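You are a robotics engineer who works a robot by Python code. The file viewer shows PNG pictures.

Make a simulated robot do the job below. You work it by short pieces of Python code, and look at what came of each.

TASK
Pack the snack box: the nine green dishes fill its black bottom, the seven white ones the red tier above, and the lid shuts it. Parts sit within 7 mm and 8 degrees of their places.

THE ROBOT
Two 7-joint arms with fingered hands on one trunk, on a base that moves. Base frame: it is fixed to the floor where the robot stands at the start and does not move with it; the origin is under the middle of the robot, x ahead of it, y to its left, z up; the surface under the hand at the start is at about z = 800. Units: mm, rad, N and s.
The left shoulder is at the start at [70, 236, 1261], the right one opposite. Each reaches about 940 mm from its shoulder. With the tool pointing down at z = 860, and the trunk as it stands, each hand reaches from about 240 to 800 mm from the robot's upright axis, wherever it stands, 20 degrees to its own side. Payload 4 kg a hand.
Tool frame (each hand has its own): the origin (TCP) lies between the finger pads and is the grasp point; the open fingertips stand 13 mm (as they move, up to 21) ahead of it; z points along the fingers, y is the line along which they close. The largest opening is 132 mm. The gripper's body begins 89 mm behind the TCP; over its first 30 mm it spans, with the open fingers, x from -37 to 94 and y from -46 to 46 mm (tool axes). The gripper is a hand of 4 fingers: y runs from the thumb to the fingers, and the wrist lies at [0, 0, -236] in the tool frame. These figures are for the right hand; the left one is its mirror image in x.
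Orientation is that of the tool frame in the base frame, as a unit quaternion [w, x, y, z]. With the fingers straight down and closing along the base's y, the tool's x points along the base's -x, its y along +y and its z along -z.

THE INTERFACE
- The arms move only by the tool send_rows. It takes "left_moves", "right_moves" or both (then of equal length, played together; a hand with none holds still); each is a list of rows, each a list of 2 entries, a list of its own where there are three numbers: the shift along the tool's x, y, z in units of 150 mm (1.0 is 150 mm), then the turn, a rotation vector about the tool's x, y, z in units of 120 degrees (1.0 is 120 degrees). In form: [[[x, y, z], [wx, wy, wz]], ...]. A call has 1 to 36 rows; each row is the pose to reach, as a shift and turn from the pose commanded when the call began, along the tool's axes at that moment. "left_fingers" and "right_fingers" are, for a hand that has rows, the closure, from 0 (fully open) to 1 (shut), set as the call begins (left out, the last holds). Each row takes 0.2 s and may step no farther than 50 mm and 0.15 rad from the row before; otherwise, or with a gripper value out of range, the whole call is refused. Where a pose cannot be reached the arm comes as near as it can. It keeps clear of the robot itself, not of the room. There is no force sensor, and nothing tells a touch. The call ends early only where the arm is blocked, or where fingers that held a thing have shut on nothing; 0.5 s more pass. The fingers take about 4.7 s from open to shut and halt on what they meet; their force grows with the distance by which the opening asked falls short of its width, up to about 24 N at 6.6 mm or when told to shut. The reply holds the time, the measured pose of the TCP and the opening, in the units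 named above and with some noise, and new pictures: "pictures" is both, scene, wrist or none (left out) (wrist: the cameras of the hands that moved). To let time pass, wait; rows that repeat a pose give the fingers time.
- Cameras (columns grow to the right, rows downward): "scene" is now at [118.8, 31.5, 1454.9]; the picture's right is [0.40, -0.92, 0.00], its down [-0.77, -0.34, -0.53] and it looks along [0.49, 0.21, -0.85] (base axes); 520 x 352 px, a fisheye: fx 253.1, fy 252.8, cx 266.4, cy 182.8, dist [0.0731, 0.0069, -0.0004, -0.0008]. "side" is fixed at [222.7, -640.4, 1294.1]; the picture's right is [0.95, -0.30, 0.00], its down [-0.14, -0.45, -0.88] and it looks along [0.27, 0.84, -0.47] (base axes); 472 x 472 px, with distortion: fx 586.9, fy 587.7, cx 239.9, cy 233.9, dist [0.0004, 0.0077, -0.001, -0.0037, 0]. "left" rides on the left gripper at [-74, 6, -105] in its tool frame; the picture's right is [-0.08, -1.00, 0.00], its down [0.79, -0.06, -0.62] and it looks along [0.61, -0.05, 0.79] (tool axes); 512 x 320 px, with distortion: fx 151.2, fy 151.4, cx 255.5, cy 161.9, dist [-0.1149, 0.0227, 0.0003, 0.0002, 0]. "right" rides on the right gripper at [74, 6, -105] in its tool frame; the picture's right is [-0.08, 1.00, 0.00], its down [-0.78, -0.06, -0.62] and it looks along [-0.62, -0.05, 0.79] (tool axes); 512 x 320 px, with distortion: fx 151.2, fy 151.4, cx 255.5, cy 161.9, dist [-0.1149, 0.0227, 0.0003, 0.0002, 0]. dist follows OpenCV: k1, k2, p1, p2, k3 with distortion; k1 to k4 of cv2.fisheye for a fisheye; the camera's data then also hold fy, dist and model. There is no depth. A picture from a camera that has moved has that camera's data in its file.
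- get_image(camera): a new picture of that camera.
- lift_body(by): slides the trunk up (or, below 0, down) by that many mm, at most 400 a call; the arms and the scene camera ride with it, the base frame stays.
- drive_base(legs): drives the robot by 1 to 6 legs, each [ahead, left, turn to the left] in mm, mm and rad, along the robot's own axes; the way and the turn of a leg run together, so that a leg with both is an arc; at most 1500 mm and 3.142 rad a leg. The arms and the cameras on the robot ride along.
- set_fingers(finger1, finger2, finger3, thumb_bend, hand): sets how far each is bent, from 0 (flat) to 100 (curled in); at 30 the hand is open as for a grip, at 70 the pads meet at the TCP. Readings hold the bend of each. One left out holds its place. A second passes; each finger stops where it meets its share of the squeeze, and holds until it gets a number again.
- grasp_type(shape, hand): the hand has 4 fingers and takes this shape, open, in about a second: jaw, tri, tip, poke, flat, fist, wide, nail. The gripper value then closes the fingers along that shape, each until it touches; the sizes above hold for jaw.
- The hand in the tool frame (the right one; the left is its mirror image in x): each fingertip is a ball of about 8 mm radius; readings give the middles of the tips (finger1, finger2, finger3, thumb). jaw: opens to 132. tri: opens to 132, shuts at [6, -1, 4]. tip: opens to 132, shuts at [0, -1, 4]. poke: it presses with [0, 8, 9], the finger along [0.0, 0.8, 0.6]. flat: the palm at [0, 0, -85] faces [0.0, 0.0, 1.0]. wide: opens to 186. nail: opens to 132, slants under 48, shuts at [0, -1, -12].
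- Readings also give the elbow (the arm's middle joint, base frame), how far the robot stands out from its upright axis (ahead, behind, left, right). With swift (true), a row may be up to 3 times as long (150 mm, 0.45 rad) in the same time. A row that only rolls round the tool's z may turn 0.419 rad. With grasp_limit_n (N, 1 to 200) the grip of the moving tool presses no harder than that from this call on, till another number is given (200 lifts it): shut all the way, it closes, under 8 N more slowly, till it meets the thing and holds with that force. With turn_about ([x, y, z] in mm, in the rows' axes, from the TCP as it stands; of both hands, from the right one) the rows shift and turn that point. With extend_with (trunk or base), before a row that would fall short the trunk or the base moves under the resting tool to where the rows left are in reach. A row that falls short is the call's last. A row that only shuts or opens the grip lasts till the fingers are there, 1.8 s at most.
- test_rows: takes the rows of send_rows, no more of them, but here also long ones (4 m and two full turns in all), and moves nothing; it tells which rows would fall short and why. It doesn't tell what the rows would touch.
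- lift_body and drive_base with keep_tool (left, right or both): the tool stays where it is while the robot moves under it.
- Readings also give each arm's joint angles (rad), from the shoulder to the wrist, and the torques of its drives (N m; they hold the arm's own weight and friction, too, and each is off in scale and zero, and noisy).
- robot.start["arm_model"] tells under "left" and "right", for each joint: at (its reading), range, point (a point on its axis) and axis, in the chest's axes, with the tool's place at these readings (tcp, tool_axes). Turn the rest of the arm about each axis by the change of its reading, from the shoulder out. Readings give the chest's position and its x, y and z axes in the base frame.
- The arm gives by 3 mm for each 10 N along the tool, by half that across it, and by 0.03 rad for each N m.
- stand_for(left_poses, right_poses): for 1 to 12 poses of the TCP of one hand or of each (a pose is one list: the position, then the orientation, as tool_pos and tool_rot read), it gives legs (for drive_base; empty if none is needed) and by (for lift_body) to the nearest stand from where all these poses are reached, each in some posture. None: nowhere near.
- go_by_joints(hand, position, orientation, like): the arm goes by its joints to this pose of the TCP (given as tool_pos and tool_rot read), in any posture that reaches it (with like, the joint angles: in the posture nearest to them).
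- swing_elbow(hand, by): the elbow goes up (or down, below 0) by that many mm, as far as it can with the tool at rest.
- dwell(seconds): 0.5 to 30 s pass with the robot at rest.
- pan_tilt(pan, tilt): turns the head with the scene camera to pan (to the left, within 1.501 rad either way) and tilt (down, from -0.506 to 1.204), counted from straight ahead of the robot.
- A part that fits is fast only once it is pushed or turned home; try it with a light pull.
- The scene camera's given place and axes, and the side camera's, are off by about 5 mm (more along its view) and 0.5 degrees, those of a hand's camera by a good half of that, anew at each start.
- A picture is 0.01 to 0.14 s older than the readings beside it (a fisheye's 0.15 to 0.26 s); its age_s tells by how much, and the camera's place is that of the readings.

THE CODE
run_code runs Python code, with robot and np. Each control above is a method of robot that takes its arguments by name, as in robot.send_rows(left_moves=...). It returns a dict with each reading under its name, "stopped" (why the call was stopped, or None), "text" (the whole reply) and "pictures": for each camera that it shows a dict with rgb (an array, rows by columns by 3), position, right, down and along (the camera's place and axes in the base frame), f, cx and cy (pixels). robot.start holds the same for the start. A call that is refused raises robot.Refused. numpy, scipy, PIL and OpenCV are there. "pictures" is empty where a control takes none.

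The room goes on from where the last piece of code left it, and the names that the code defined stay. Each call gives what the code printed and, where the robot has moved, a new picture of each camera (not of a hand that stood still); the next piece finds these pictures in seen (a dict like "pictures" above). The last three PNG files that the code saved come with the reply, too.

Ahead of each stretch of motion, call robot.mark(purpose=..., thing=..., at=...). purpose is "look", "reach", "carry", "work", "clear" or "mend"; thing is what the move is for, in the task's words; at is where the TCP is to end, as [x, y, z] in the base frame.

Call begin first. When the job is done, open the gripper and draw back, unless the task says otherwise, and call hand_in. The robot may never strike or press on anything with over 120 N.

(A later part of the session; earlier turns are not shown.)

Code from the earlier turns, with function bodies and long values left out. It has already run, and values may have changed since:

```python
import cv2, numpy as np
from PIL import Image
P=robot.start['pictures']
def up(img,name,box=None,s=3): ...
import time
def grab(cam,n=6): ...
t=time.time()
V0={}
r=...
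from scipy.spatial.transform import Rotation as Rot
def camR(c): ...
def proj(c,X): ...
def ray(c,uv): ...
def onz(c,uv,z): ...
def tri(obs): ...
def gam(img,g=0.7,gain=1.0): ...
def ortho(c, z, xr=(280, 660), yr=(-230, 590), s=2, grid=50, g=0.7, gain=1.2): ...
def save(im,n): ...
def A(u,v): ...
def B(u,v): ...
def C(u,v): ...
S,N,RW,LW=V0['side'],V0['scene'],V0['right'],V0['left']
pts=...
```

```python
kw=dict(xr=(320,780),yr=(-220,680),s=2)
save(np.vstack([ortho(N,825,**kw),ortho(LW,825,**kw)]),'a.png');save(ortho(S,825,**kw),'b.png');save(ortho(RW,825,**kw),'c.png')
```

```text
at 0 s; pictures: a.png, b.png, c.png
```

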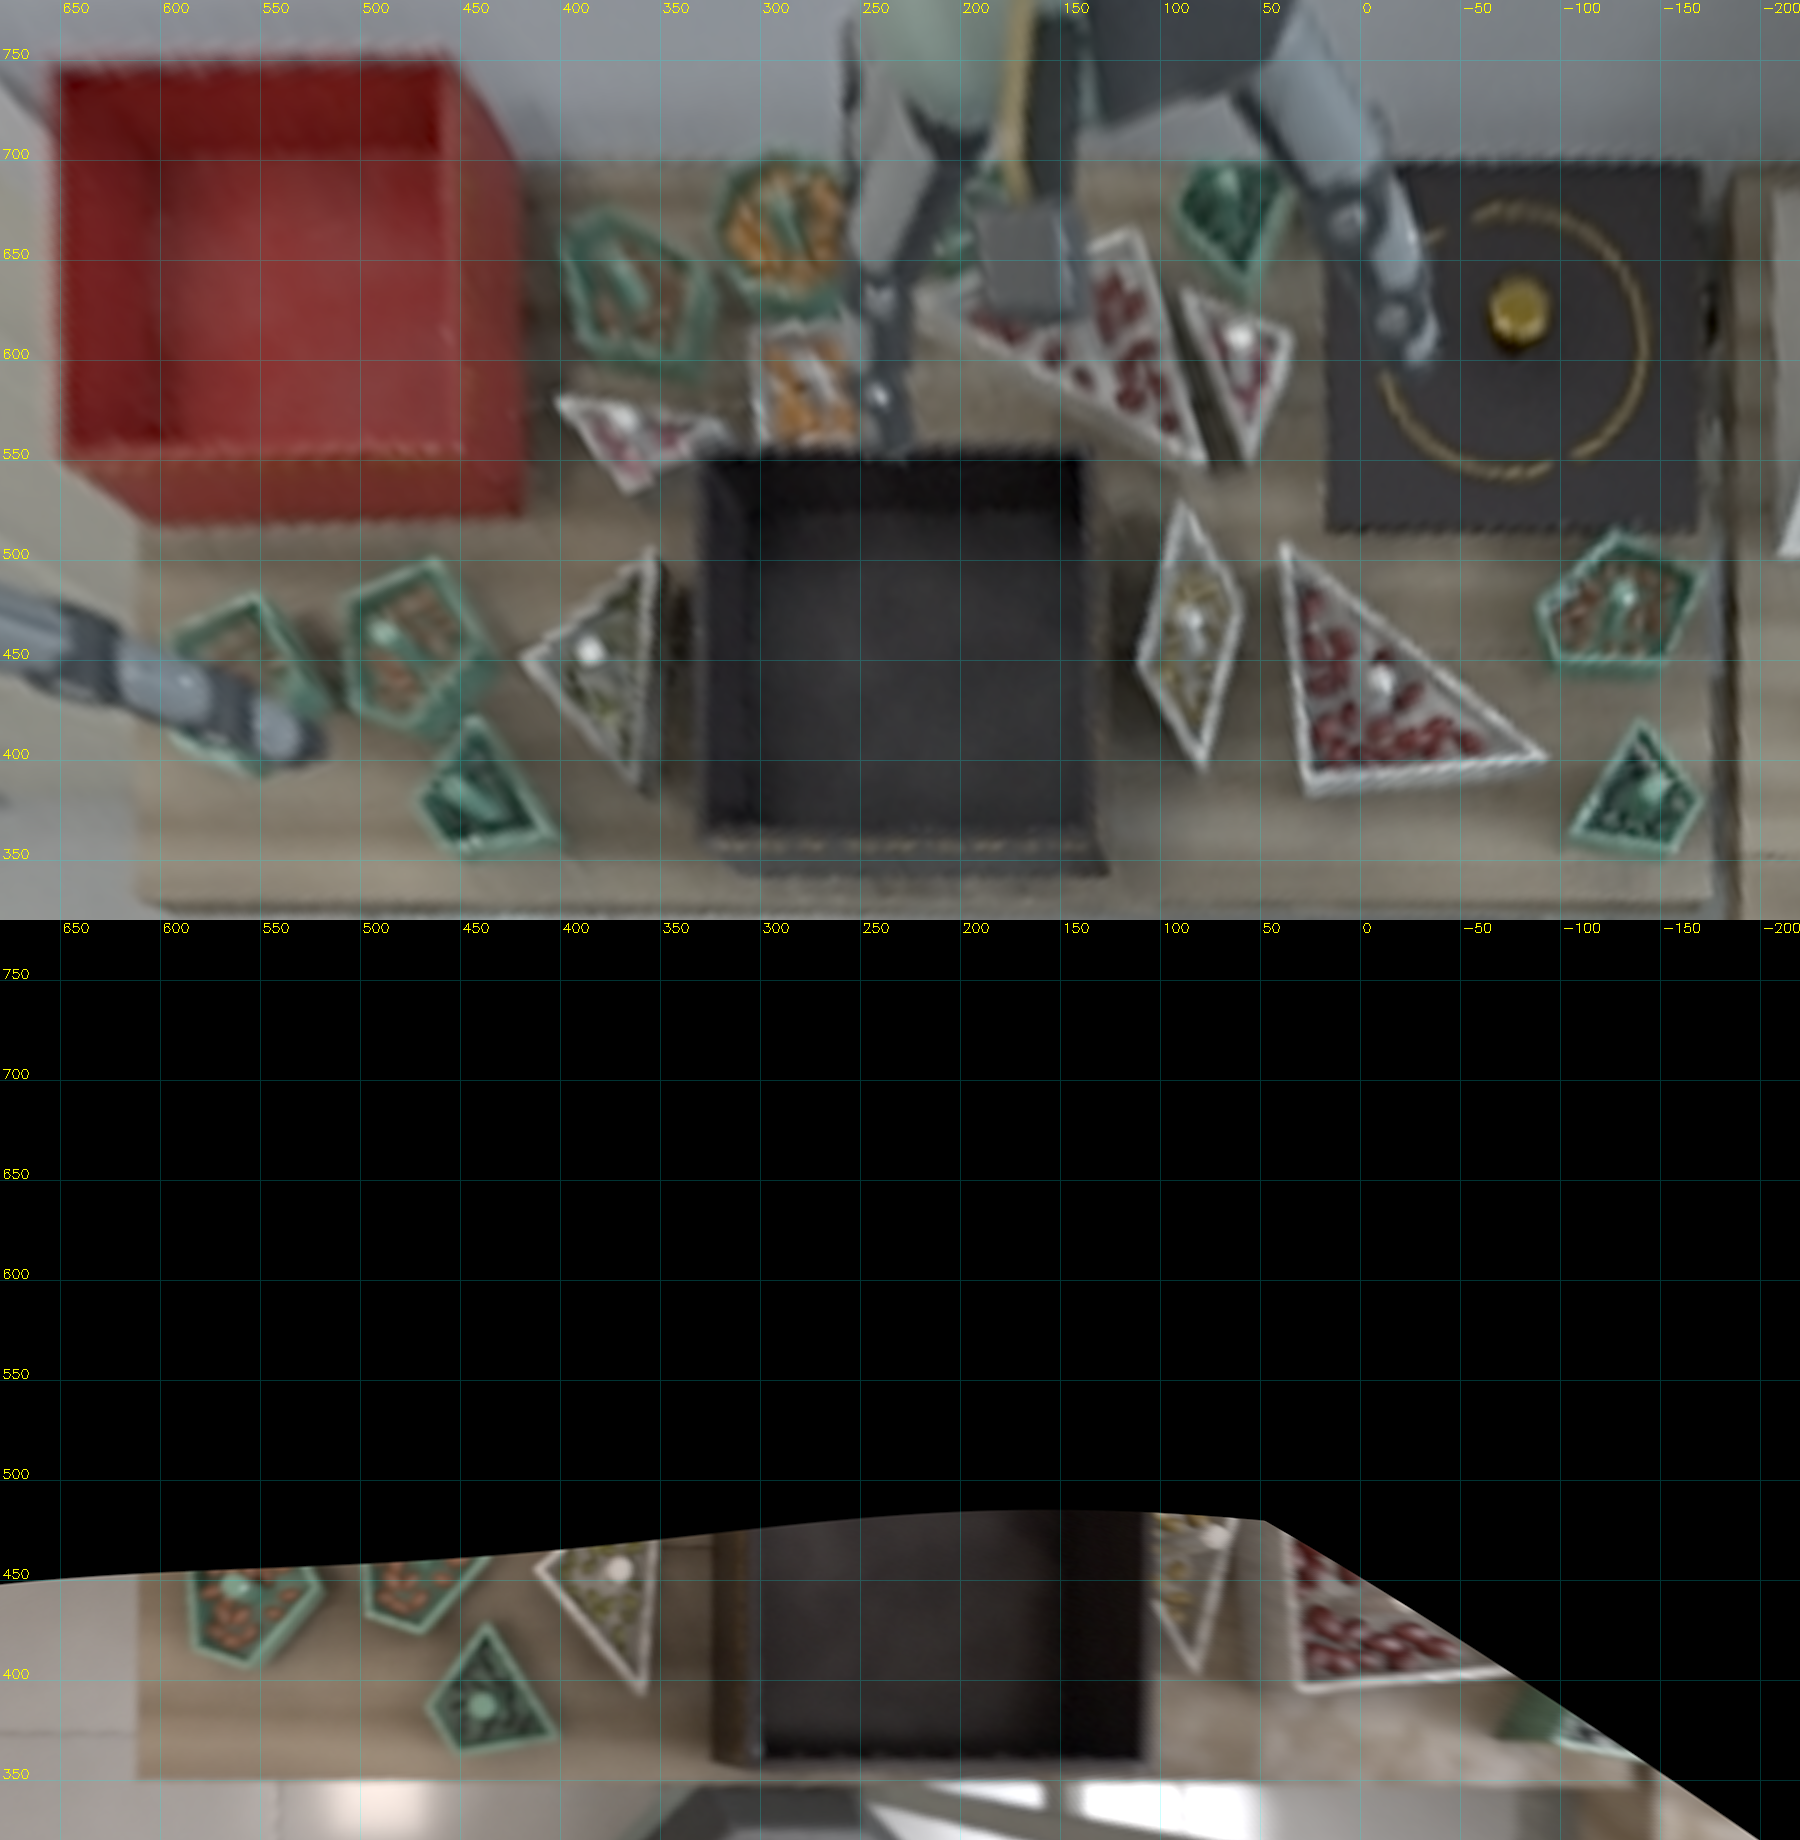

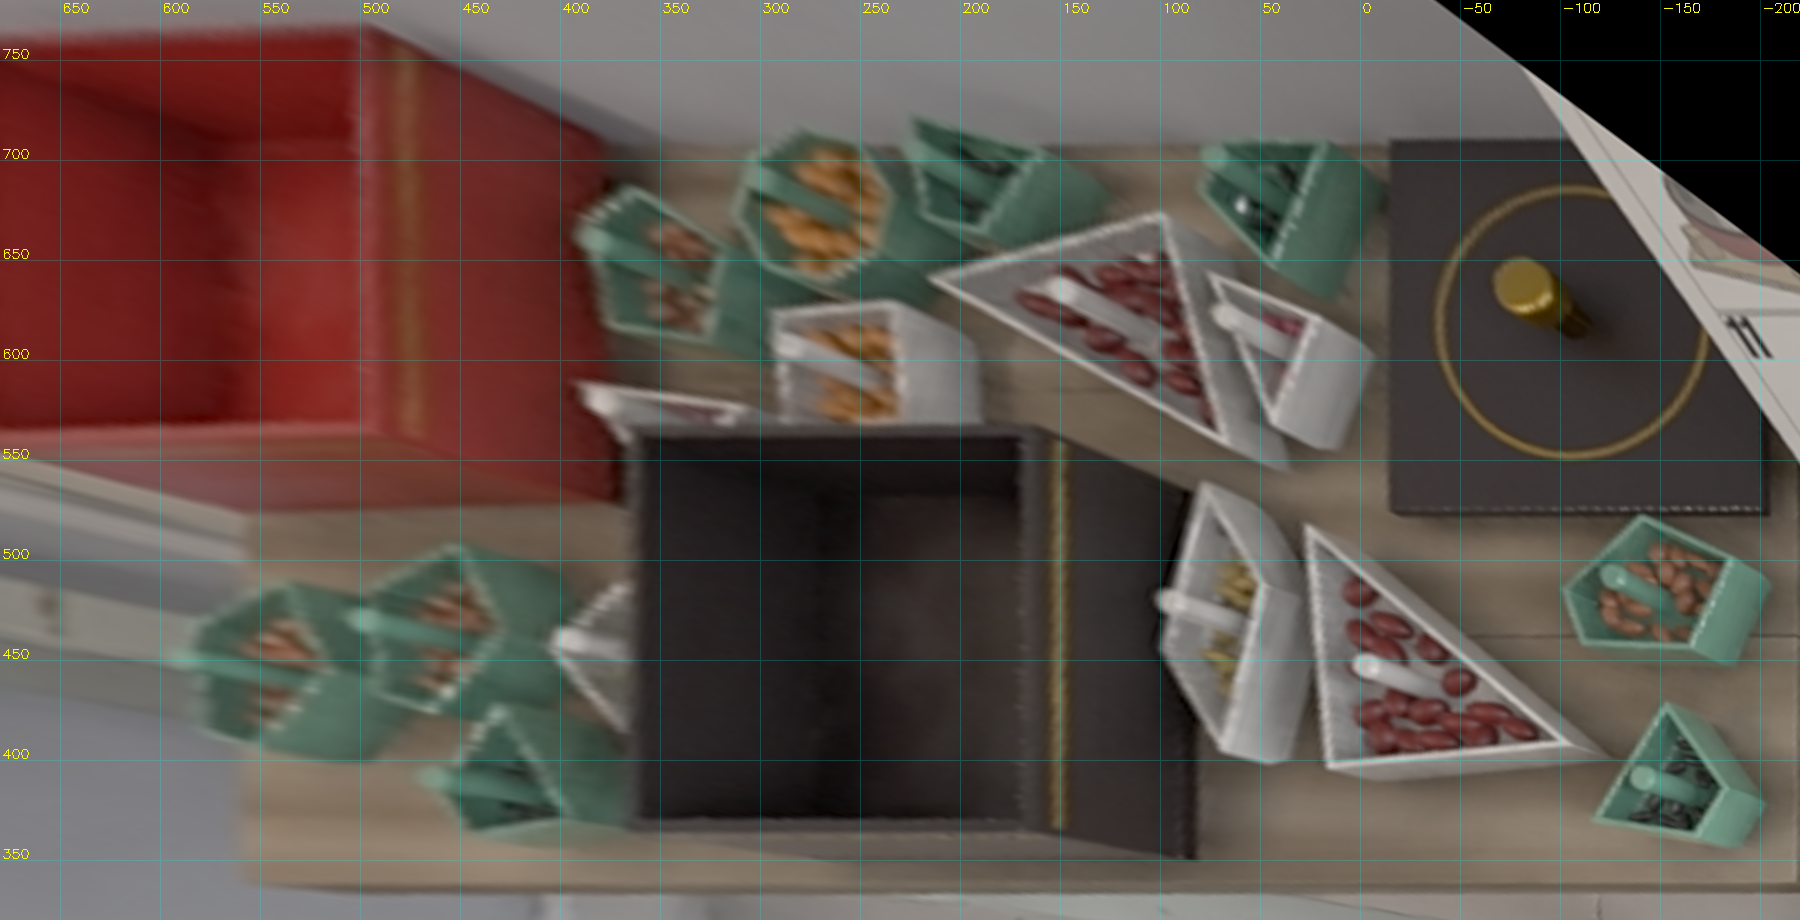

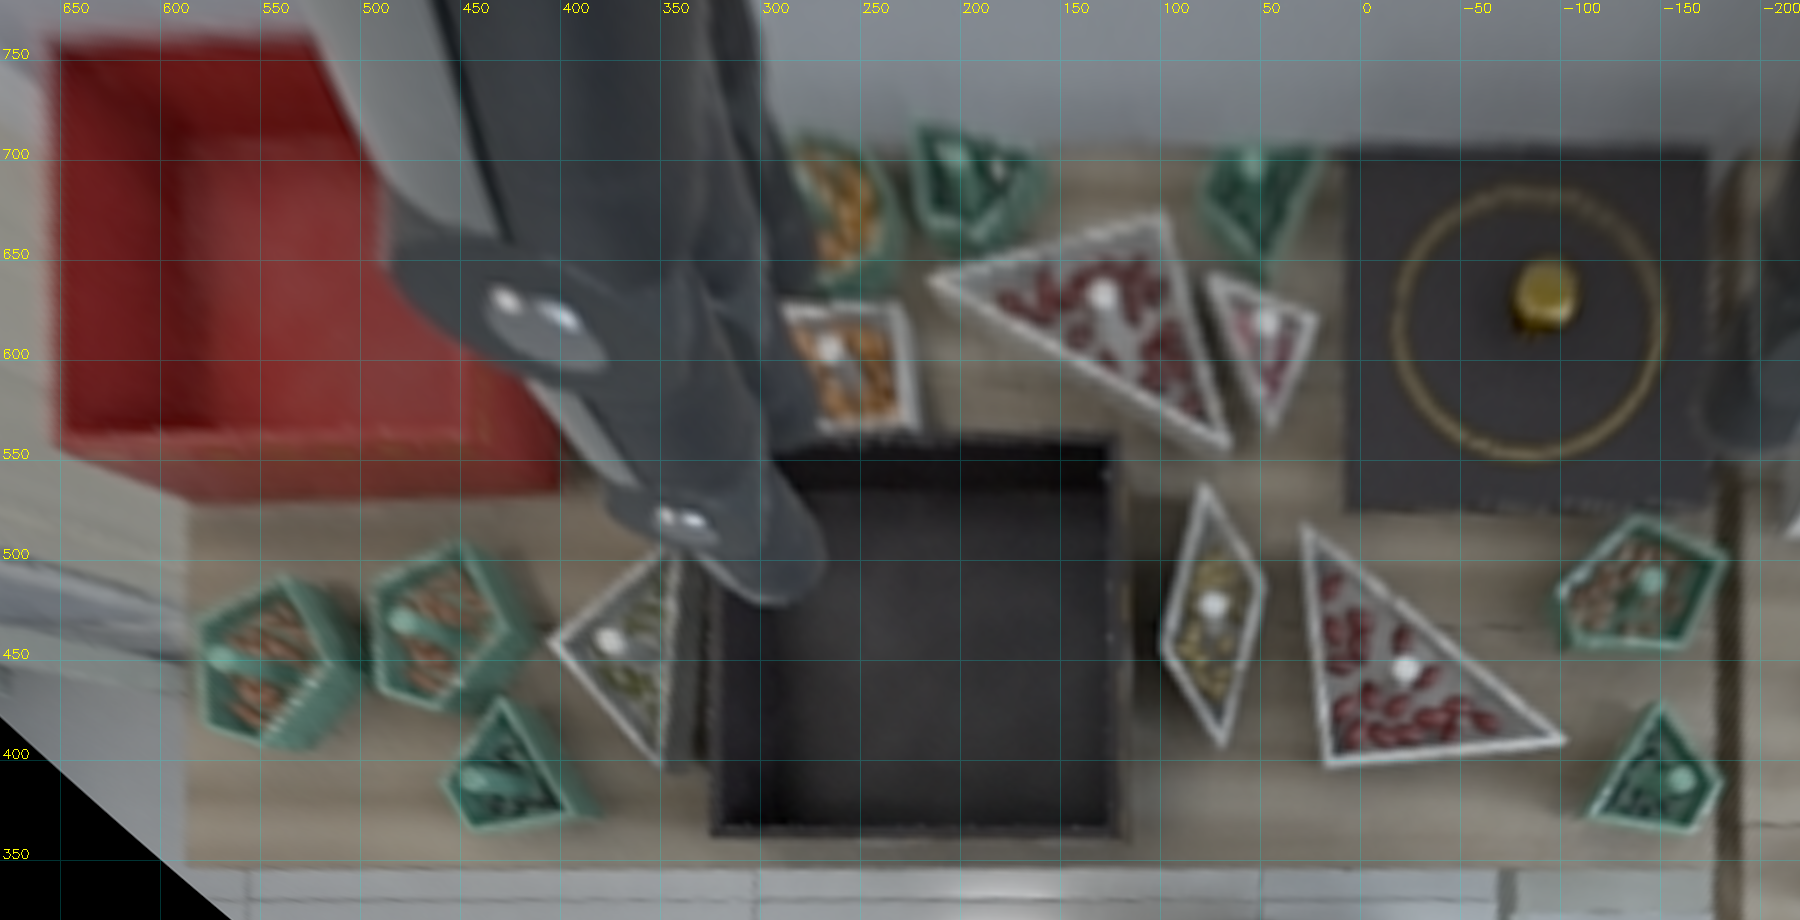

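```python
from scipy.special import ndtr
def inset(P,d):
    P=np.asarray(P,float);n=len(P);out=[]
    E=np.roll(P,-1,0)-P;E/=np.linalg.norm(E,axis=1,keepdims=True);Nn=np.stack([-E[:,1],E[:,0]],1)
    for i in range(n):
        a,b=Nn[i-1],Nn[i]; out.append(P[i]+d*(a+b)/(1+a@b))
    return np.array(out)
def centroid(P):
    Q=np.roll(P,-1,0);cr=P[:,0]*Q[:,1]-Q[:,0]*P[:,1]
    return ((P+Q)*cr[:,None]).sum(0)/(3*cr.sum())
def area(P):
    Q=np.roll(P,-1,0);return (P[:,0]*Q[:,1]-Q[:,0]*P[:,1]).sum()/2
G=dict(L=180.,d=1.5,a=36.,t=2.4,h=27.,hp=11.,rp=5.,W=192.,tw=5.,H=50.)
t8=np.tan(np.pi/8)
def nominal(kind,G):
    h=G['L']/2;a=G['a'];q=h/2
    if kind=='O': return np.array([[np.cos(t),np.sin(t)] for t in np.pi/8+np.arange(8)*np.pi/4])*a/np.cos(np.pi/8)
    if kind=='T': return np.array([[a,-a*t8],[h,-h*t8],[h,h*t8],[a,a*t8]])
    if kind=='P': return np.array([[a,a*t8],[h,h*t8],[h,h],[h*t8,h],[a*t8,a]])
    if kind=='B': return np.array([[0,0],[h,-h],[h,h]])
    if kind=='M': return np.array([[0,0],[h,-h],[h,h]])/2**.5
    if kind=='S': return np.array([[0,0],[q,-q],[q,q]])
    if kind=='Q': return np.array([[0,0],[q,-q],[h,0],[q,q]])
    if kind=='R': return np.array([[0,0],[h,0],[h+q,q],[q,q]])
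def shape(kind,G):
    if kind=='X': w=G['W']/2; return np.array([[-w,-w],[w,-w],[w,w],[-w,w]])
    P=nominal(kind,G); return inset(P,G['d'])-centroid(P)
def R2(t): return np.array([[np.cos(t),-np.sin(t)],[np.sin(t),np.cos(t)]])
clicks={'P1':[(283,577),(198,625),(203,728),(257,745),(332,668)],
'P2':[(460,540),(372,585),(375,695),(432,712),(505,635)],
'P3':[(630,185),(578,222),(610,330),(712,340),(725,245)],
'P4':[(1637,515),(1558,592),(1578,645),(1685,647),(1727,555)],
'T1':[(500,697),(440,782),(473,828),(572,815)],
'T2':[(1660,703),(1588,818),(1695,832),(1722,782)],
'T3':[(915,118),(925,222),(980,235),(1043,152)],
'T4':[(1225,142),(1197,187),(1272,258),(1328,142)],
'O':[(803,130),(857,140),(893,188),(880,245),(825,280),(765,262),(732,210),(752,158)],
'B1':[(1303,523),(1325,767),(1566,740)],'B2':[(928,280),(1168,212),(1232,450)],
'M':[(548,645),(660,770),(680,530)],'S1':[(1208,272),(1318,318),(1270,428)],
'S2':[(577,381),(752,409),(655,479)],'Q':[(772,310),(895,300),(905,425),(782,435)],
'R':[(1205,482),(1266,582),(1222,748),(1160,648)]}
OB={}  # pose: x,y,z(rim),yaw,tiltx,tilty
for k,v in clicks.items():
    Pp=np.array([[780-b/2,680-a/2] for a,b in v])
    if area(Pp)<0: Pp=Pp[::-1]
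    Sx=shape(k[0],G);best=None
    for sft in range(len(Pp)):
        Q=np.roll(Pp,sft,0);a=Sx-Sx.mean(0);b=Q-Q.mean(0)
        th=np.arctan2((a[:,0]*b[:,1]-a[:,1]*b[:,0]).sum(),(a*b).sum())
        c=Q.mean(0)-R2(th)@Sx.mean(0);e=np.sqrt((((Sx@R2(th).T+c)-Q)**2).sum(1).mean())
        if best is None or e<best[0]-1e-6: best=(e,c,th)
    OB[k]=np.array([*best[1],825,best[2],0,0]);print(k,best[1].round(1),np.degrees(best[2]).round(1),round(best[0],2))
OB['X1']=np.array([455,219,848,0,0,0.]);OB['X2']=np.array([642,530,848,0.02,0,0.])
def poseR(p): return Rot.from_rotvec([p[4],p[5],0]).as_matrix()@Rot.from_rotvec([0,0,p[3]]).as_matrix()
def world(p,P2,z=0):
    P2=np.asarray(P2,float)
    return np.c_[P2,np.full(len(P2),z)]@poseR(p).T+p[:3]
def overlay(c,obs,box=None,s=4,g=0.7,gain=1.2,full=True,col=(255,255,0)):
    H,W=c['rgb'].shape[:2]
    if box is None: box=(0,0,W,H)
    box=[int(max(box[0],0)),int(max(box[1],0)),int(min(box[2],W)),int(min(box[3],H))]
    im=gam(cv2.resize(c['rgb'][box[1]:box[3],box[0]:box[2]].astype(np.float32),None,fx=s,fy=s,interpolation=cv2.INTER_CUBIC),g,gain).copy()
    def poly(X,col,closed=True):
        Y=np.roll(X,-1,0) if closed else X[1:]
        for a,b in zip(X,Y):
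            uv=proj(c,np.linspace(a,b,8)); uv=(uv-box[:2]+.5)*s-.5
            if np.abs(uv).max()<2e4: cv2.polylines(im,[np.round(uv*16).astype(np.int32)],False,col,1,cv2.LINE_AA,4)
    for k,p in obs.items():
        Sx=shape(k[0],G); poly(world(p,Sx),col if not k.endswith('*') else (255,0,255))
        if full and not k.endswith('*'):
            if k[0]=='X':
                poly(world(p,inset(Sx,G['tw'])),(0,255,255)); poly(world(p,Sx,-G['H']),(255,128,0))
            else:
                poly(world(p,Sx,-G['h']),(255,128,0))
                cir=np.array([[np.cos(t),np.sin(t)] for t in np.arange(12)*np.pi/6])*G['rp']
                poly(world(p,cir,G['hp']),(255,0,0))
    return im
save(overlay(S,OB,(100,110,472,450),4),'a.png')
```

```text
P1 [448.3 551.8] -63.6 2.24
P2 [465.9 464.7] -64.6 1.45
P3 [645.6 352.9] 172.4 1.59
P4 [ 485.6 -141. ] -113.8 1.2
T1 [391.8 428.6] -58.2 2.29
T2 [ 390.1 -149.8] 59.7 1.91
T3 [692.8 196.1] -15.2 1.88
T4 [687.3  48.7] -114.3 3.13
O [679.2 273.3] 31.2 2.47
B1 [441.9 -19.2] -39.4 1.05
B2 [622.7 125.5] 150.6 1.13
M [455.8 365. ] -94.2 1.16
S1 [610.2  47.6] 111.8 0.76
S2 [568.8 349.3] -8.5 2.55
Q [596.2 260.8] -40.4 1.16
R [472.5  73.4] 165.5 0.78
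at 0 s; pictures: a.png
```

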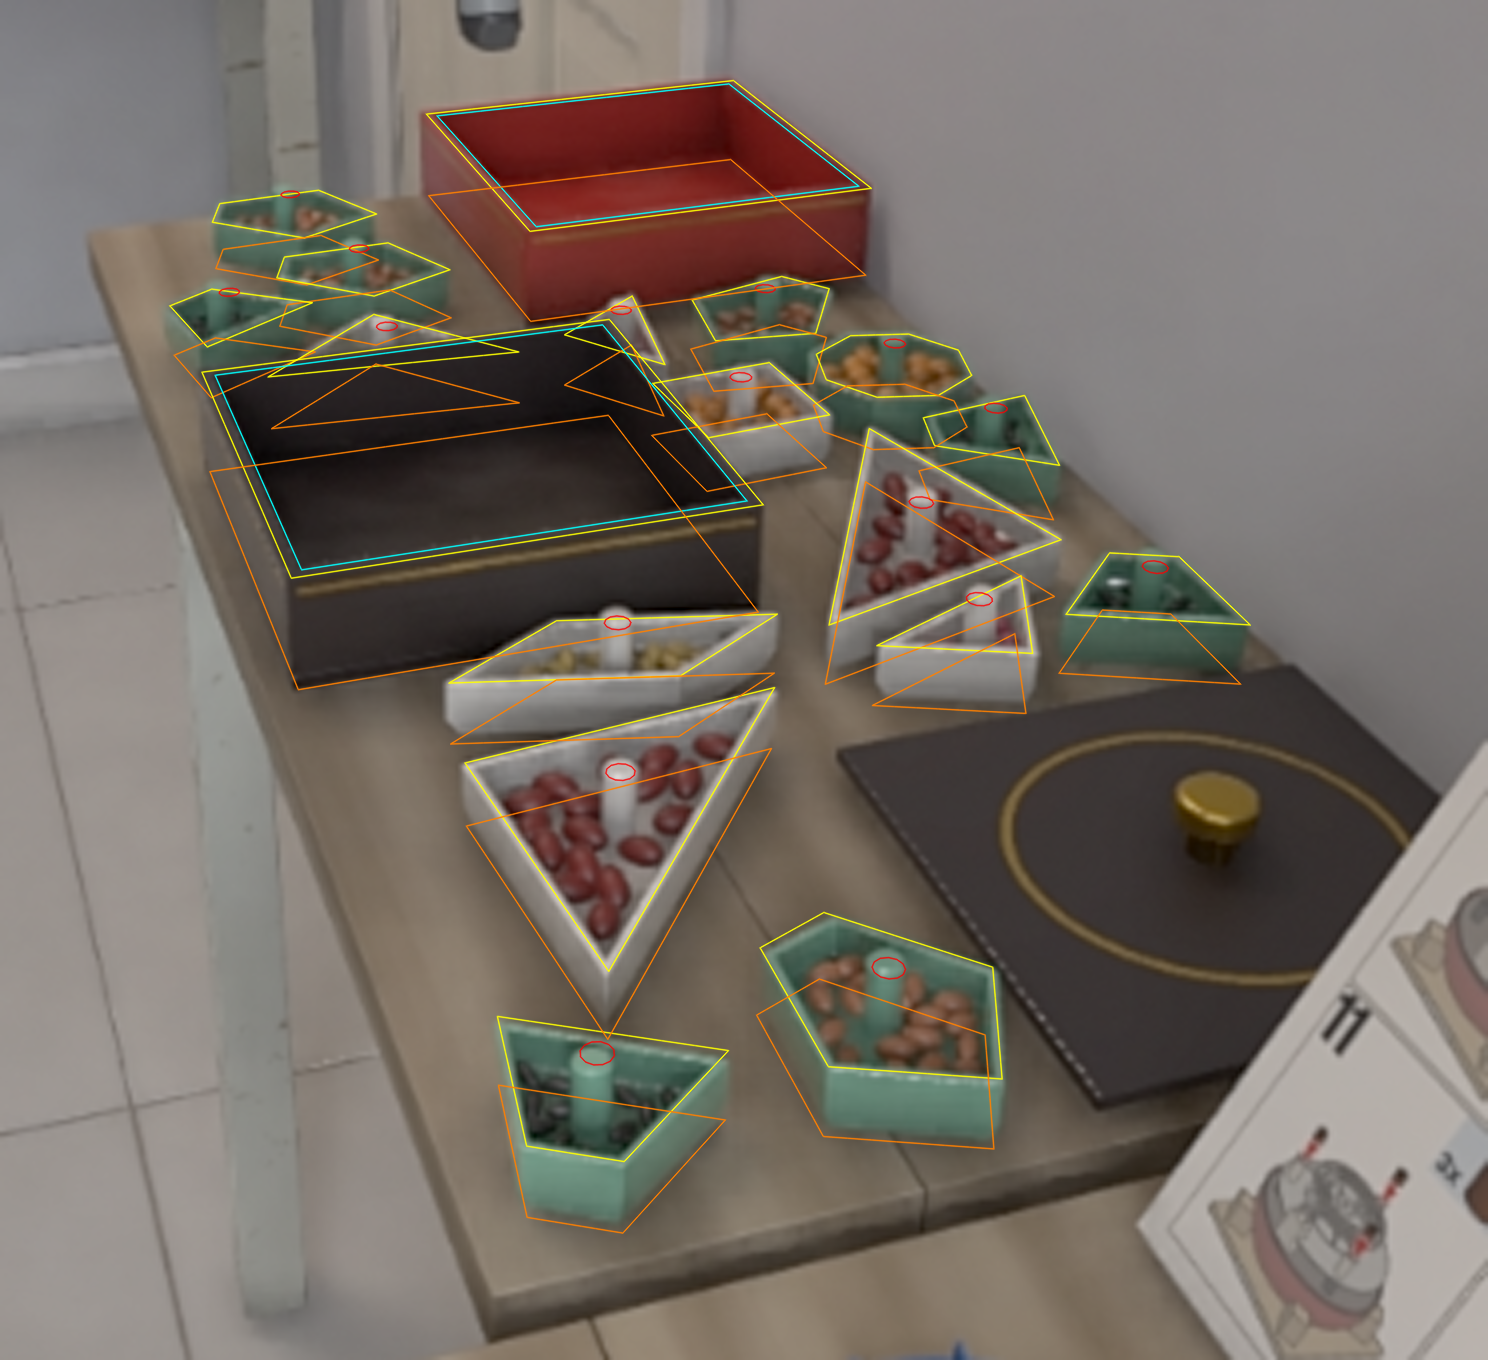

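```python
src=r'''
PAR={};PRI={};BLK={};VIEW={};INST={}
def addpar(n,v,sd,force=False):
    if n in PAR and not force: return
    v=np.atleast_1d(np.array(v,float));PAR[n]=v.copy();PRI[n]=(v.copy(),np.ones_like(v)*np.array(sd,float))
GK=['L','d','a','h','W','H','tw','t']
def Gof(P):
    g=dict(G);g.update(zip(GK,P['G']));return g
def addview(name,c,cam,tools=None):
    VIEW[name]=dict(c=c,cam=cam,R=camR(c),tools=tools)
    addpar('v:'+name,np.zeros(6),[1e-3]*3+[1e-6]*3 if cam=='side' else [.3]*3+[.001]*3)
def camof(name,P=None):
    P=P or PAR;v=VIEW[name];e=P['c:'+v['cam']]+P['v:'+name]
    c=dict(v['c']);R=Rot.from_rotvec(e[3:]).as_matrix().T@v['R']
    c['position']=c['position']+e[:3]@v['R'];c['right'],c['down'],c['along']=R
    return c
def addinst(name,kind,mode,p,sd=None):
    INST[name]=dict(kind=kind,mode=mode)
    if mode=='free': addpar('o:'+name,p,sd or [10,10,10,.3,.1,.1],True)
    else: addpar('o:'+name,[p[0],p[1],p[3]],sd or [10,10,.3],True)
def poseof(name,P=None):
    P=P or PAR;i=INST[name];o=P['o:'+name]
    if i['mode']=='free': return o.copy()
    g=P['G'];z=P['Z'][0]+(g[5] if i['kind']=='X' else g[3])
    if i['mode']=='box': z+=P['Z'][1]
    if i['mode']=='red': z+=P['Z'][2]
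    if i['mode']=='redon': z+=P['Z'][3]
    if i['mode']=='tier': z+=P['Z'][4]
    return np.array([o[0],o[1],z,o[2],0,0])
_sc={}
def shp(kind,g):
    key=(kind,)+tuple(g[k] for k in GK)
    if key not in _sc:
        if len(_sc)>3000:_sc.clear()
        So=shape(kind,g);t=g['tw'] if kind=='X' else g['t'];_sc[key]=(So,inset(So,t/2),inset(So,t))
    return _sc[key]
def mpts(kind,g,ei,u,ty):
    So,Sm,Si=shp(kind,g);n=len(So);hh=g['H'] if kind=='X' else g['h']
    Al=np.stack([Sm,So,So,Si]);a=Al[ty,ei];b=Al[ty,(ei+1)%n]
    return np.c_[a+(b-a)*u[:,None],np.where(ty==1,-hh,0.)]
def occluded(C0,X,objs,g):
    X=np.atleast_2d(X);occ=np.zeros(len(X),bool)
    for kind,p in objs:
        R=poseR(p);o=(C0-p[:3])@R;D=(X-p[:3])@R-o;ln=np.linalg.norm(D,axis=1)
        So,Sm,Si=shp(kind,g);hh=g['H'] if kind=='X' else g['h']
        for Sx in (So,Si):
          for a,b in zip(Sx,np.roll(Sx,-1,0)):
            e=b-a;n=np.array([e[1],-e[0]]);den=D[:,:2]@n;den[np.abs(den)<1e-9]=1e-9
            t=((a-o[:2])@n)/den;Hh=o+D*t[:,None];u=((Hh[:,:2]-a)@e)/(e@e)
            occ|=(t>0)&(t*ln<ln-1.0)&(u>=0)&(u<=1)&(Hh[:,2]<-0.01)&(Hh[:,2]>-hh+.01)
        if kind!='X':
            t=-(D[:,:2]@o[:2])/((D[:,:2]**2).sum(1)+1e-9)
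            t1=(g['hp']+1-o[2])/D[:,2];t2=(-hh-o[2])/D[:,2]
            t=np.clip(t,np.minimum(t1,t2),np.minimum(np.maximum(t1,t2),1));Hh=o+D*t[:,None]
            occ|=(np.hypot(Hh[:,0],Hh[:,1])<g['rp']+2)&(np.minimum(t1,t2)<1)
    return occ
BLUR={'side':.7,'scene':.7,'left':.9,'right':.8}
MASK={}
def measure(vn,iname,others,rng=2.0,bottom=False,seg=7,pose=None,keep=True):
    c=camof(vn);g=Gof(PAR);kind=INST[iname]['kind'];p=poseof(iname) if pose is None else pose;R=poseR(p)
    img=c['rgb'];Hh,Ww=img.shape[:2];sg=BLUR[VIEW[vn]['cam']]
    So,Sm,Si=shp(kind,g);n=len(So);hh=g['H'] if kind=='X' else g['h'];t=g['tw'] if kind=='X' else g['t']
    objs=[(INST[o]['kind'],poseof(o)) for o in others if o!=iname]+[(kind,p)]
    objs=[o for o in objs if np.linalg.norm(o[1][:2]-p[:2])<330]
    W=lambda x:np.asarray(x)@R.T+p[:3]
    cand=[];chk=[]
    for i in range(n):
        e=So[(i+1)%n]-So[i];e/=np.linalg.norm(e);no=np.array([e[1],-e[0],0]);e3=np.r_[e,0]
        for ty in ([0,1] if bottom else [0]):
            Sx=Sm if ty==0 else So;a=np.r_[Sx[i],-hh*ty];b=np.r_[Sx[(i+1)%n],-hh*ty];ln=np.linalg.norm(b-a)
            front=(c['position']-W(a))@(R@no)>0
            if ty==1 and not front: continue
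            m0=abs((Si[i]-Sm[i])@e)*2+2.5;m1=abs((Si[(i+1)%n]-Sm[(i+1)%n])@e)*2+2.5
            us=np.linspace(m0/ln,1-m1/ln,40);Xs=W(a+(b-a)*us[:,None]);
            dv=Xs-c['position'];cs=dv@c['along']/np.linalg.norm(dv,axis=1);ok=cs>0.4
            if ok.sum()<3: continue
            us=us[ok];uv=proj(c,Xs[ok]);cl=np.r_[0,np.cumsum(np.linalg.norm(np.diff(uv,axis=0),axis=1))]
            if cl[-1]<3.5: continue
            k=max(1,int(round(cl[-1]/seg)));hl=cl[-1]/k/2
            for u in np.interp((np.arange(k)+.5)/k*cl[-1],cl,us):
                x=a+(b-a)*u
                q=proj(c,W([x,x+e3,x+no*t/2,x-no*t/2,x+no*t/2-[0,0,hh],x+[0,0,hh],x-no*t/2-[0,0,hh-3]]))
                if not(5<q[0,0]<Ww-6 and 5<q[0,1]<Hh-6): continue
                if vn in MASK and MASK[vn][int(q[0,1]+.5),int(q[0,0]+.5)]: continue
                tv=q[1]-q[0];sc=np.linalg.norm(tv);tv/=sc;nv=np.array([tv[1],-tv[0]])
                if (q[2]-q[3])@nv<0: nv=-nv
                w=(q[2]-q[3])@nv
                if ty==0:
                    ed=[-w/2,w/2];eb=(q[4]-q[0])@nv
                    if front and .7<eb-w/2<3.5: ed.append(eb)
                else:
                    if abs((q[5]-q[0])@nv)<5: continue
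                    ed=[0.]
                cand.append((i,u,ty,q[0],tv,nv,hl,ed));mm=min(2*t/max(w,.1),6)
                chk+= [W(x+e3*hl/sc),W(x-e3*hl/sc),W(x+no*(t/2+mm)),W(x-no*(t/2+mm)) if ty==0 else W(x)]
    if not cand:
        BLK.pop((vn,iname),None);return 0
    oc=occluded(c['position'],np.array(chk),objs,g).reshape(-1,4).any(1)
    cand=[x for x,o in zip(cand,oc) if not o]
    ds=np.arange(-rng,rng+.01,.1);pre=[]
    for (i,u,ty,q0,tv,nv,hl,ed) in cand:
        r=int(hl+max(np.abs(ed))+rng+4);x0,y0=int(q0[0]),int(q0[1])
        yy,xx=np.mgrid[max(y0-r,0):min(y0+r+1,Hh),max(x0-r,0):min(x0+r+1,Ww)]
        dx=xx-q0[0];dy=yy-q0[1];s=dx*nv[0]+dy*nv[1];l=dx*tv[0]+dy*tv[1]
        m=(np.abs(l)<=hl)&(s>ed[0]-rng-1.3)&(s<ed[-1]+rng+1.3)
        s=s[m];I=img[yy[m],xx[m]].astype(float)
        F=[np.ones((len(ds),len(s)))]+[ndtr((s[None]-ds[:,None]-e_)/sg) for e_ in ed]+[np.zeros((len(ds),len(s)))]
        Bm=np.stack([F[j]-F[j+1] for j in range(len(ed)+1)],-1)
        pre.append((np.einsum('dpi,dpj->dij',Bm,Bm),np.einsum('dpi,pc->dic',Bm,I),(I*I).sum(),len(s),I.mean(0)))
    def solve(j,rim):
        AA,Ab,II,npx,mu=pre[j];k=AA.shape[1];lam=np.full(k,.01);pr=np.tile(mu,(k,1))
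        if rim is not None and cand[j][2]==0: lam[1]=.6;pr[1]=rim
        A2=AA+np.diag(lam);b2=Ab+lam[:,None]*pr;x=np.linalg.solve(A2,b2)
        cost=II+(lam[:,None]*pr*pr).sum()-(x*b2).sum((1,2))
        if cand[j][2]==0:
            L=x.sum(2);bad=(L[:,1]<L[:,0]*.97)
            if kind!='X': bad|=(L[:,1]<L[:,2]*.9)
            c2=np.where(bad,1e18,cost)
        else: c2=cost
        b=int(np.argmin(c2))
        if c2[b]>1e17 or b<2 or b>len(ds)-3 or cost[b-1]<cost[b] or cost[b+1]<cost[b]: return None
        cu=(cost[b-2]+cost[b+2]-2*cost[b])/.04/2
        if cu<=0: return None
        dd=ds[b]+.1*.5*(cost[b-1]-cost[b+1])/(cost[b-1]+cost[b+1]-2*cost[b]+1e-9)
        return dd,np.sqrt(cost[b]/npx*3/cu),x[b]
    r1=[solve(j,None) for j in range(len(cand))]
    rc=[r[2][1] for r,cd in zip(r1,cand) if r is not None and cd[2]==0]
    rim=np.median(rc,0) if len(rc)>2 else None
    out=[]
    for j,cd in enumerate(cand):
        r=solve(j,rim)
        if r is None or r[1]>.7: continue
        if cd[2]==0 and rim is not None and kind!='X' and r[2][1].sum()<.65*rim.sum(): continue
        out.append((cd[0],cd[1],cd[2],cd[3]+cd[5]*r[0],cd[5],np.hypot(r[1],.2 if cd[2]==0 else .35)))
    if not out:
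        BLK.pop((vn,iname),None);return 0
    b=[np.array(x) for x in zip(*out)]
    BLK[(vn,iname)]=dict(ei=b[0],u=b[1],ty=b[2],uv=b[3],nv=b[4],sd=b[5]);return len(out)
def resid(key,P):
    vn,iname=key;b=BLK[key]
    if 'fn' in b: return b['fn'](P)
    p=poseof(iname,P)
    X=mpts(INST[iname]['kind'],Gof(P),b['ei'],b['u'],b['ty'])@poseR(p).T+p[:3]
    return ((proj(camof(vn,P),X)-b['uv'])*b['nv']).sum(1)/b['sd']
def deps(key):
    if 'fn' in BLK[key]: return BLK[key]['deps']
    return ['G','Z','c:'+VIEW[key[0]]['cam'],'v:'+key[0],'o:'+key[1]]
SD={}
def solveBA(keys=None,free=None,it=4,verb=True):
    keys=[k for k in (keys if keys is not None else BLK) if k in BLK]
    names=sorted({d for k in keys for d in deps(k) if free is None or d in free})
    off={};n=0
    for a in names: off[a]=n;n+=len(PAR[a])
    if n==0: return
    for _ in range(it):
        Hs=np.zeros((n,n));gv=np.zeros(n);allr=[]
        for a in names:
            m,s=PRI[a];sl=np.arange(off[a],off[a]+len(m));Hs[sl,sl]+=1/s**2;gv[sl]+=(PAR[a]-m)/s**2
        for k in keys:
            r=resid(k,PAR);allr.append(r);J=[];ix=[]
            for a in deps(k):
                if a not in off: continue
                for j in range(len(PAR[a])):
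                    old=PAR[a][j];PAR[a][j]+=1e-5;J.append((resid(k,PAR)-r)/1e-5);PAR[a][j]=old;ix.append(off[a]+j)
            if not J: continue
            J=np.array(J).T;w=1/(1+(r/2.)**2) if 'fn' not in BLK[k] else np.ones(len(r))
            w=w*min(1,np.sqrt(25/len(r)))
            Hs[np.ix_(ix,ix)]+=J.T@(J*w[:,None]);gv[ix]+=J.T@(w*r)
        dx=-np.linalg.solve(Hs,gv)
        for a in names: PAR[a]+=dx[off[a]:off[a]+len(PAR[a])]
    sd=np.sqrt(np.diag(np.linalg.inv(Hs)))
    for a in names: SD[a]=sd[off[a]:off[a]+len(PAR[a])]
    r=np.concatenate(allr);G.update(Gof(PAR))
    if verb: print('n',len(r),'med|r|',np.median(np.abs(r)).round(2),'out',(np.abs(r)>3).mean().round(2))
def show(vn,names,box=None,s=4,full=False,dots=True,**kw):
    c=camof(vn)
    Hh,Ww=c['rgb'].shape[:2]
    if box is None: box=(0,0,Ww,Hh)
    box=[int(max(box[0],0)),int(max(box[1],0)),int(min(box[2],Ww)),int(min(box[3],Hh))]
    im=overlay(c,{n:poseof(n) for n in names},box,s,full=full,**kw)
    if dots:
      for n in names:
        if (vn,n) in BLK:
            r=resid((vn,n),PAR)
            for uv,e in zip(BLK[(vn,n)]['uv'],r):
                q=(uv-box[:2]+.5)*s-.5;cv2.circle(im,(int(q[0]*16),int(q[1]*16)),24,(0,0,255) if abs(e)<3 else (255,0,0),-1,cv2.LINE_AA,4)
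    return im
def rep():
    print('G',dict(zip(GK,PAR['G'].round(2).tolist())),SD['G'].round(2));print('Z',PAR['Z'].round(2),SD['Z'].round(2))
    for c in ['scene','side','left','right']:
        e=PAR['c:'+c];s=SD.get('c:'+c,e*0);print(c,e[:3].round(2),np.degrees(e[3:]).round(2),'sd',s[:3].round(2),np.degrees(s[3:]).round(2))
'''
open('fit.py','w').write(src);exec(src)
np.set_printoptions(suppress=True,linewidth=160)
G.update(h=22,hp=14,H=51)
addpar('G',[180,1.5,36,22,192,51,5,2.4],[5,1,3,3,5,3,.001,.001]);addpar('Z',[800,4,0,50,54],[5,2,3,4,5])
for c in ['scene','side']: addpar('c:'+c,np.zeros(6),[5,5,7,.009,.009,.009])
for c in ['left','right']: addpar('c:'+c,np.zeros(6),[2.5,2.5,3.5,.005,.005,.005])
for c in V0: addview(c+'0',V0[c],c)
for k,p in OB.items(): addinst(k,k[0],'red' if k=='X2' else 'table',p)
def polymask(shape_,polys,dil=0):
    m=np.zeros(shape_[:2],np.uint8)
    for p in polys: cv2.fillPoly(m,[np.array(p,np.int32)],1)
    if dil: m=cv2.dilate(m,np.ones((2*dil+1,2*dil+1),np.uint8))
    return m>0
MASK['right0']=polymask((320,512),[[(331,118),(345,112),(370,135),(386,155),(380,260),(310,260),(326,170),(328,140)],[(155,160),(180,148),(210,260),(150,260)]],3)
MASK['scene0']=polymask((352,520),[[(259,162),(262,143),(284,115),(290,80),(350,80),(354,180),(343,182),(332,140),(305,140),(303,156),(286,153),(286,135),(272,148),(268,162)],[(120,125),(133,125),(166,162),(163,170),(150,166),(120,140)]],2)
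MASK['side0']=polymask((472,472),[[(472,295),(385,415),(440,472),(472,472)]],2)
# coarse camera alignment from the clicked points
def ptblock(name,obs,X0):
    addpar('p:'+name,X0,30,True)
    for vn,uv in obs:
        BLK[(vn,'p:'+name)]=dict(fn=(lambda P,vn=vn,uv=np.array(uv),name=name:(proj(camof(vn,P),P['p:'+name])-uv)/0.8),deps=['c:'+VIEW[vn]['cam'],'v:'+vn,'p:'+name])
vn_of={id(S):'side0',id(N):'scene0',id(RW):'right0'}
for k,o in pts.items():
    if k!='box near right': ptblock(k,[(vn_of[id(c)],uv) for c,uv in o],tri(o)[0])
def O2(c,u,v): return proj(c,[780-v/2,680-u/2,825])
for k,(n_,l_,r_) in {'t1a':((477,713),(486,1622),(500,697)),'t1b':((415,797),(424,1707),(440,782)),'m':((519,660),(533,1569),(548,645)),'r':((1203,772),(1195,1674),(1222,748)),'p1':((300,690),(324,1588),(332,668))}.items():
    ob=[('left0',O2(LW,l_[0],l_[1]-920)),('right0',O2(RW,*r_))]+([('scene0',O2(N,*n_))] if k!='p1' else [])
    ptblock(k,ob,[780-r_[1]/2,680-r_[0]/2,822])
solveBA();SD['G']=PAR['G']*0;SD['Z']=PAR['Z']*0;rep()
for k in PAR:
    if k.startswith('p:'): print(k,PAR[k].round(1))
```

```text
n 112 med|r| 0.2 out 0.0
G {'L': 180.0, 'd': 1.5, 'a': 36.0, 'h': 22.0, 'W': 192.0, 'H': 51.0, 'tw': 5.0, 't': 2.4} [0. 0. 0. 0. 0. 0. 0. 0.]
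Z [800.   4.   0.  50.  54.] [0. 0. 0. 0. 0.]
scene [ 4.12 -1.09 -3.13] [ 0.08  0.42 -0.15] sd [3.86 3.79 3.77] [0.31 0.29 0.24]
side [-0.07  2.55  2.2 ] [-0.04  0.01  0.15] sd [3.82 4.15 5.79] [0.25 0.23 0.37]
left [ 0.06 -0.67 -0.29] [ 0.05  0.08 -0.08] sd [2.3  2.26 2.81] [0.27 0.24 0.26]
right [ 1.4  -0.65 -2.09] [ 0.06 -0.    0.03] sd [2.12 2.07 2.57] [0.25 0.22 0.2 ]
p:bigtri peg [441.6 -19.7 833.5]
p:para peg [472.6  74.9 833.6]
p:knob [629.6 -90.3 829.6]
p:box far right [550.4 124.1 843.6]
p:box near left [358.6 312.  846.4]
p:box far left [547.3 309.5 846.1]
p:red near left [542.  621.1 846.1]
p:red near right [545.4 424.1 850.6]
p:red far right [738.6 432.4 846.9]
p:red far left [735.3 629.  843.1]
p:bigtri corner [396.5  17.8 819.3]
p:bigtri c2 [519.2  29.4 818.9]
p:bigtri c3 [ 409.1 -102.8  821.8]
p:lid corner [534.7   5.7 804.6]
p:table nl [347.4 632.8 790.2]
p:table nr [ 345.2 -194.4  795.7]
p:t1a [430.7 437.  820.6]
p:t1b [387.8 468.2 820.1]
p:m [457.4 413.4 820.8]
p:r [405.4  70.7 813.8]
p:p1 [446.3 518.3 824.7]
at 0 s; pictures: none, as the robot has not moved
```

```python
PAR['Z'][0]=798.5
ALL=list(OB)
for k in ALL:
    if k[0]!='X':
        vn='side0' if k in('P3','T3','T4','O','Q','S2') else 'right0'
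        X=onz(camof(vn),proj(VIEW[vn]['c'],OB[k][:3]),820.5)[0];PAR['o:'+k][:2]=X[:2]
PAR['o:X1'][:]=[454,217,0];PAR['o:X2'][:]=[640,526,.02];PAR['G'][5]=49.5
t=time.time()
for rng in (2.5,2,1.5,1.3):
    for vn in VIEW:
        for k in ALL: measure(vn,k,ALL,rng,bottom=(vn=='side0'))
    solveBA(it=3)
rep();print(time.time()-t)
for k in ALL: print(k,PAR['o:'+k][:2].round(1),np.degrees(PAR['o:'+k][2]).round(1))
save(show('side0',ALL,(100,110,472,450),4,full=True),'a.png');save(show('right0',ALL,(140,40,480,200),5),'b.png');save(show('scene0',ALL,(120,80,420,290),5),'c.png')
```

```text
n 858 med|r| 0.44 out 0.03
n 875 med|r| 0.4 out 0.01
n 870 med|r| 0.36 out 0.0
n 863 med|r| 0.35 out 0.0
G {'L': 180.13, 'd': 1.31, 'a': 37.88, 'h': 21.32, 'W': 191.91, 'H': 48.57, 'tw': 5.0, 't': 2.4} [1.12 0.15 0.27 0.18 0.78 0.28 0.   0.  ]
Z [798.69   4.     4.39  50.    54.  ] [2.15 2.   0.36 4.   5.  ]
scene [4.57 1.59 0.47] [ 0.2   0.58 -0.02] sd [1.94 1.86 2.6 ] [0.11 0.13 0.14]
side [-0.2   6.26  1.84] [0.18 0.06 0.01] sd [2.5  2.01 3.83] [0.04 0.13 0.08]
left [ 1.3   1.5  -2.66] [ 0.07  0.26 -0.03] sd [1.67 1.66 1.8 ] [0.16 0.12 0.13]
right [ 2.39 -1.   -1.14] [ 0.03 -0.2  -0.03] sd [1.45 1.54 1.74] [0.1  0.11 0.13]
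7.0419228076934814
P1 [450. 558.] -63.6
P2 [468.2 469.4] -64.1
P3 [649.2 356.5] 169.3
P4 [ 486.4 -143.2] -115.0
T1 [390.6 433.8] -58.2
T2 [ 389.2 -152. ] 58.3
T3 [697.  199.5] -14.6
T4 [688.7  51.1] -113.4
O [680.4 276.7] 29.5
B1 [442.2 -19.8] -39.7
B2 [625.7 128.6] 150.6
M [456.2 369.1] -94.5
S1 [612.8  48.5] 112.4
S2 [572.  353.7] -7.7
Q [599.  262.6] -40.6
R [472.8  74.7] 166.0
X1 [453.7 214.9] -0.2
X2 [637.1 518.6] 1.3
at 0 s; pictures: a.png, b.png, c.png
```

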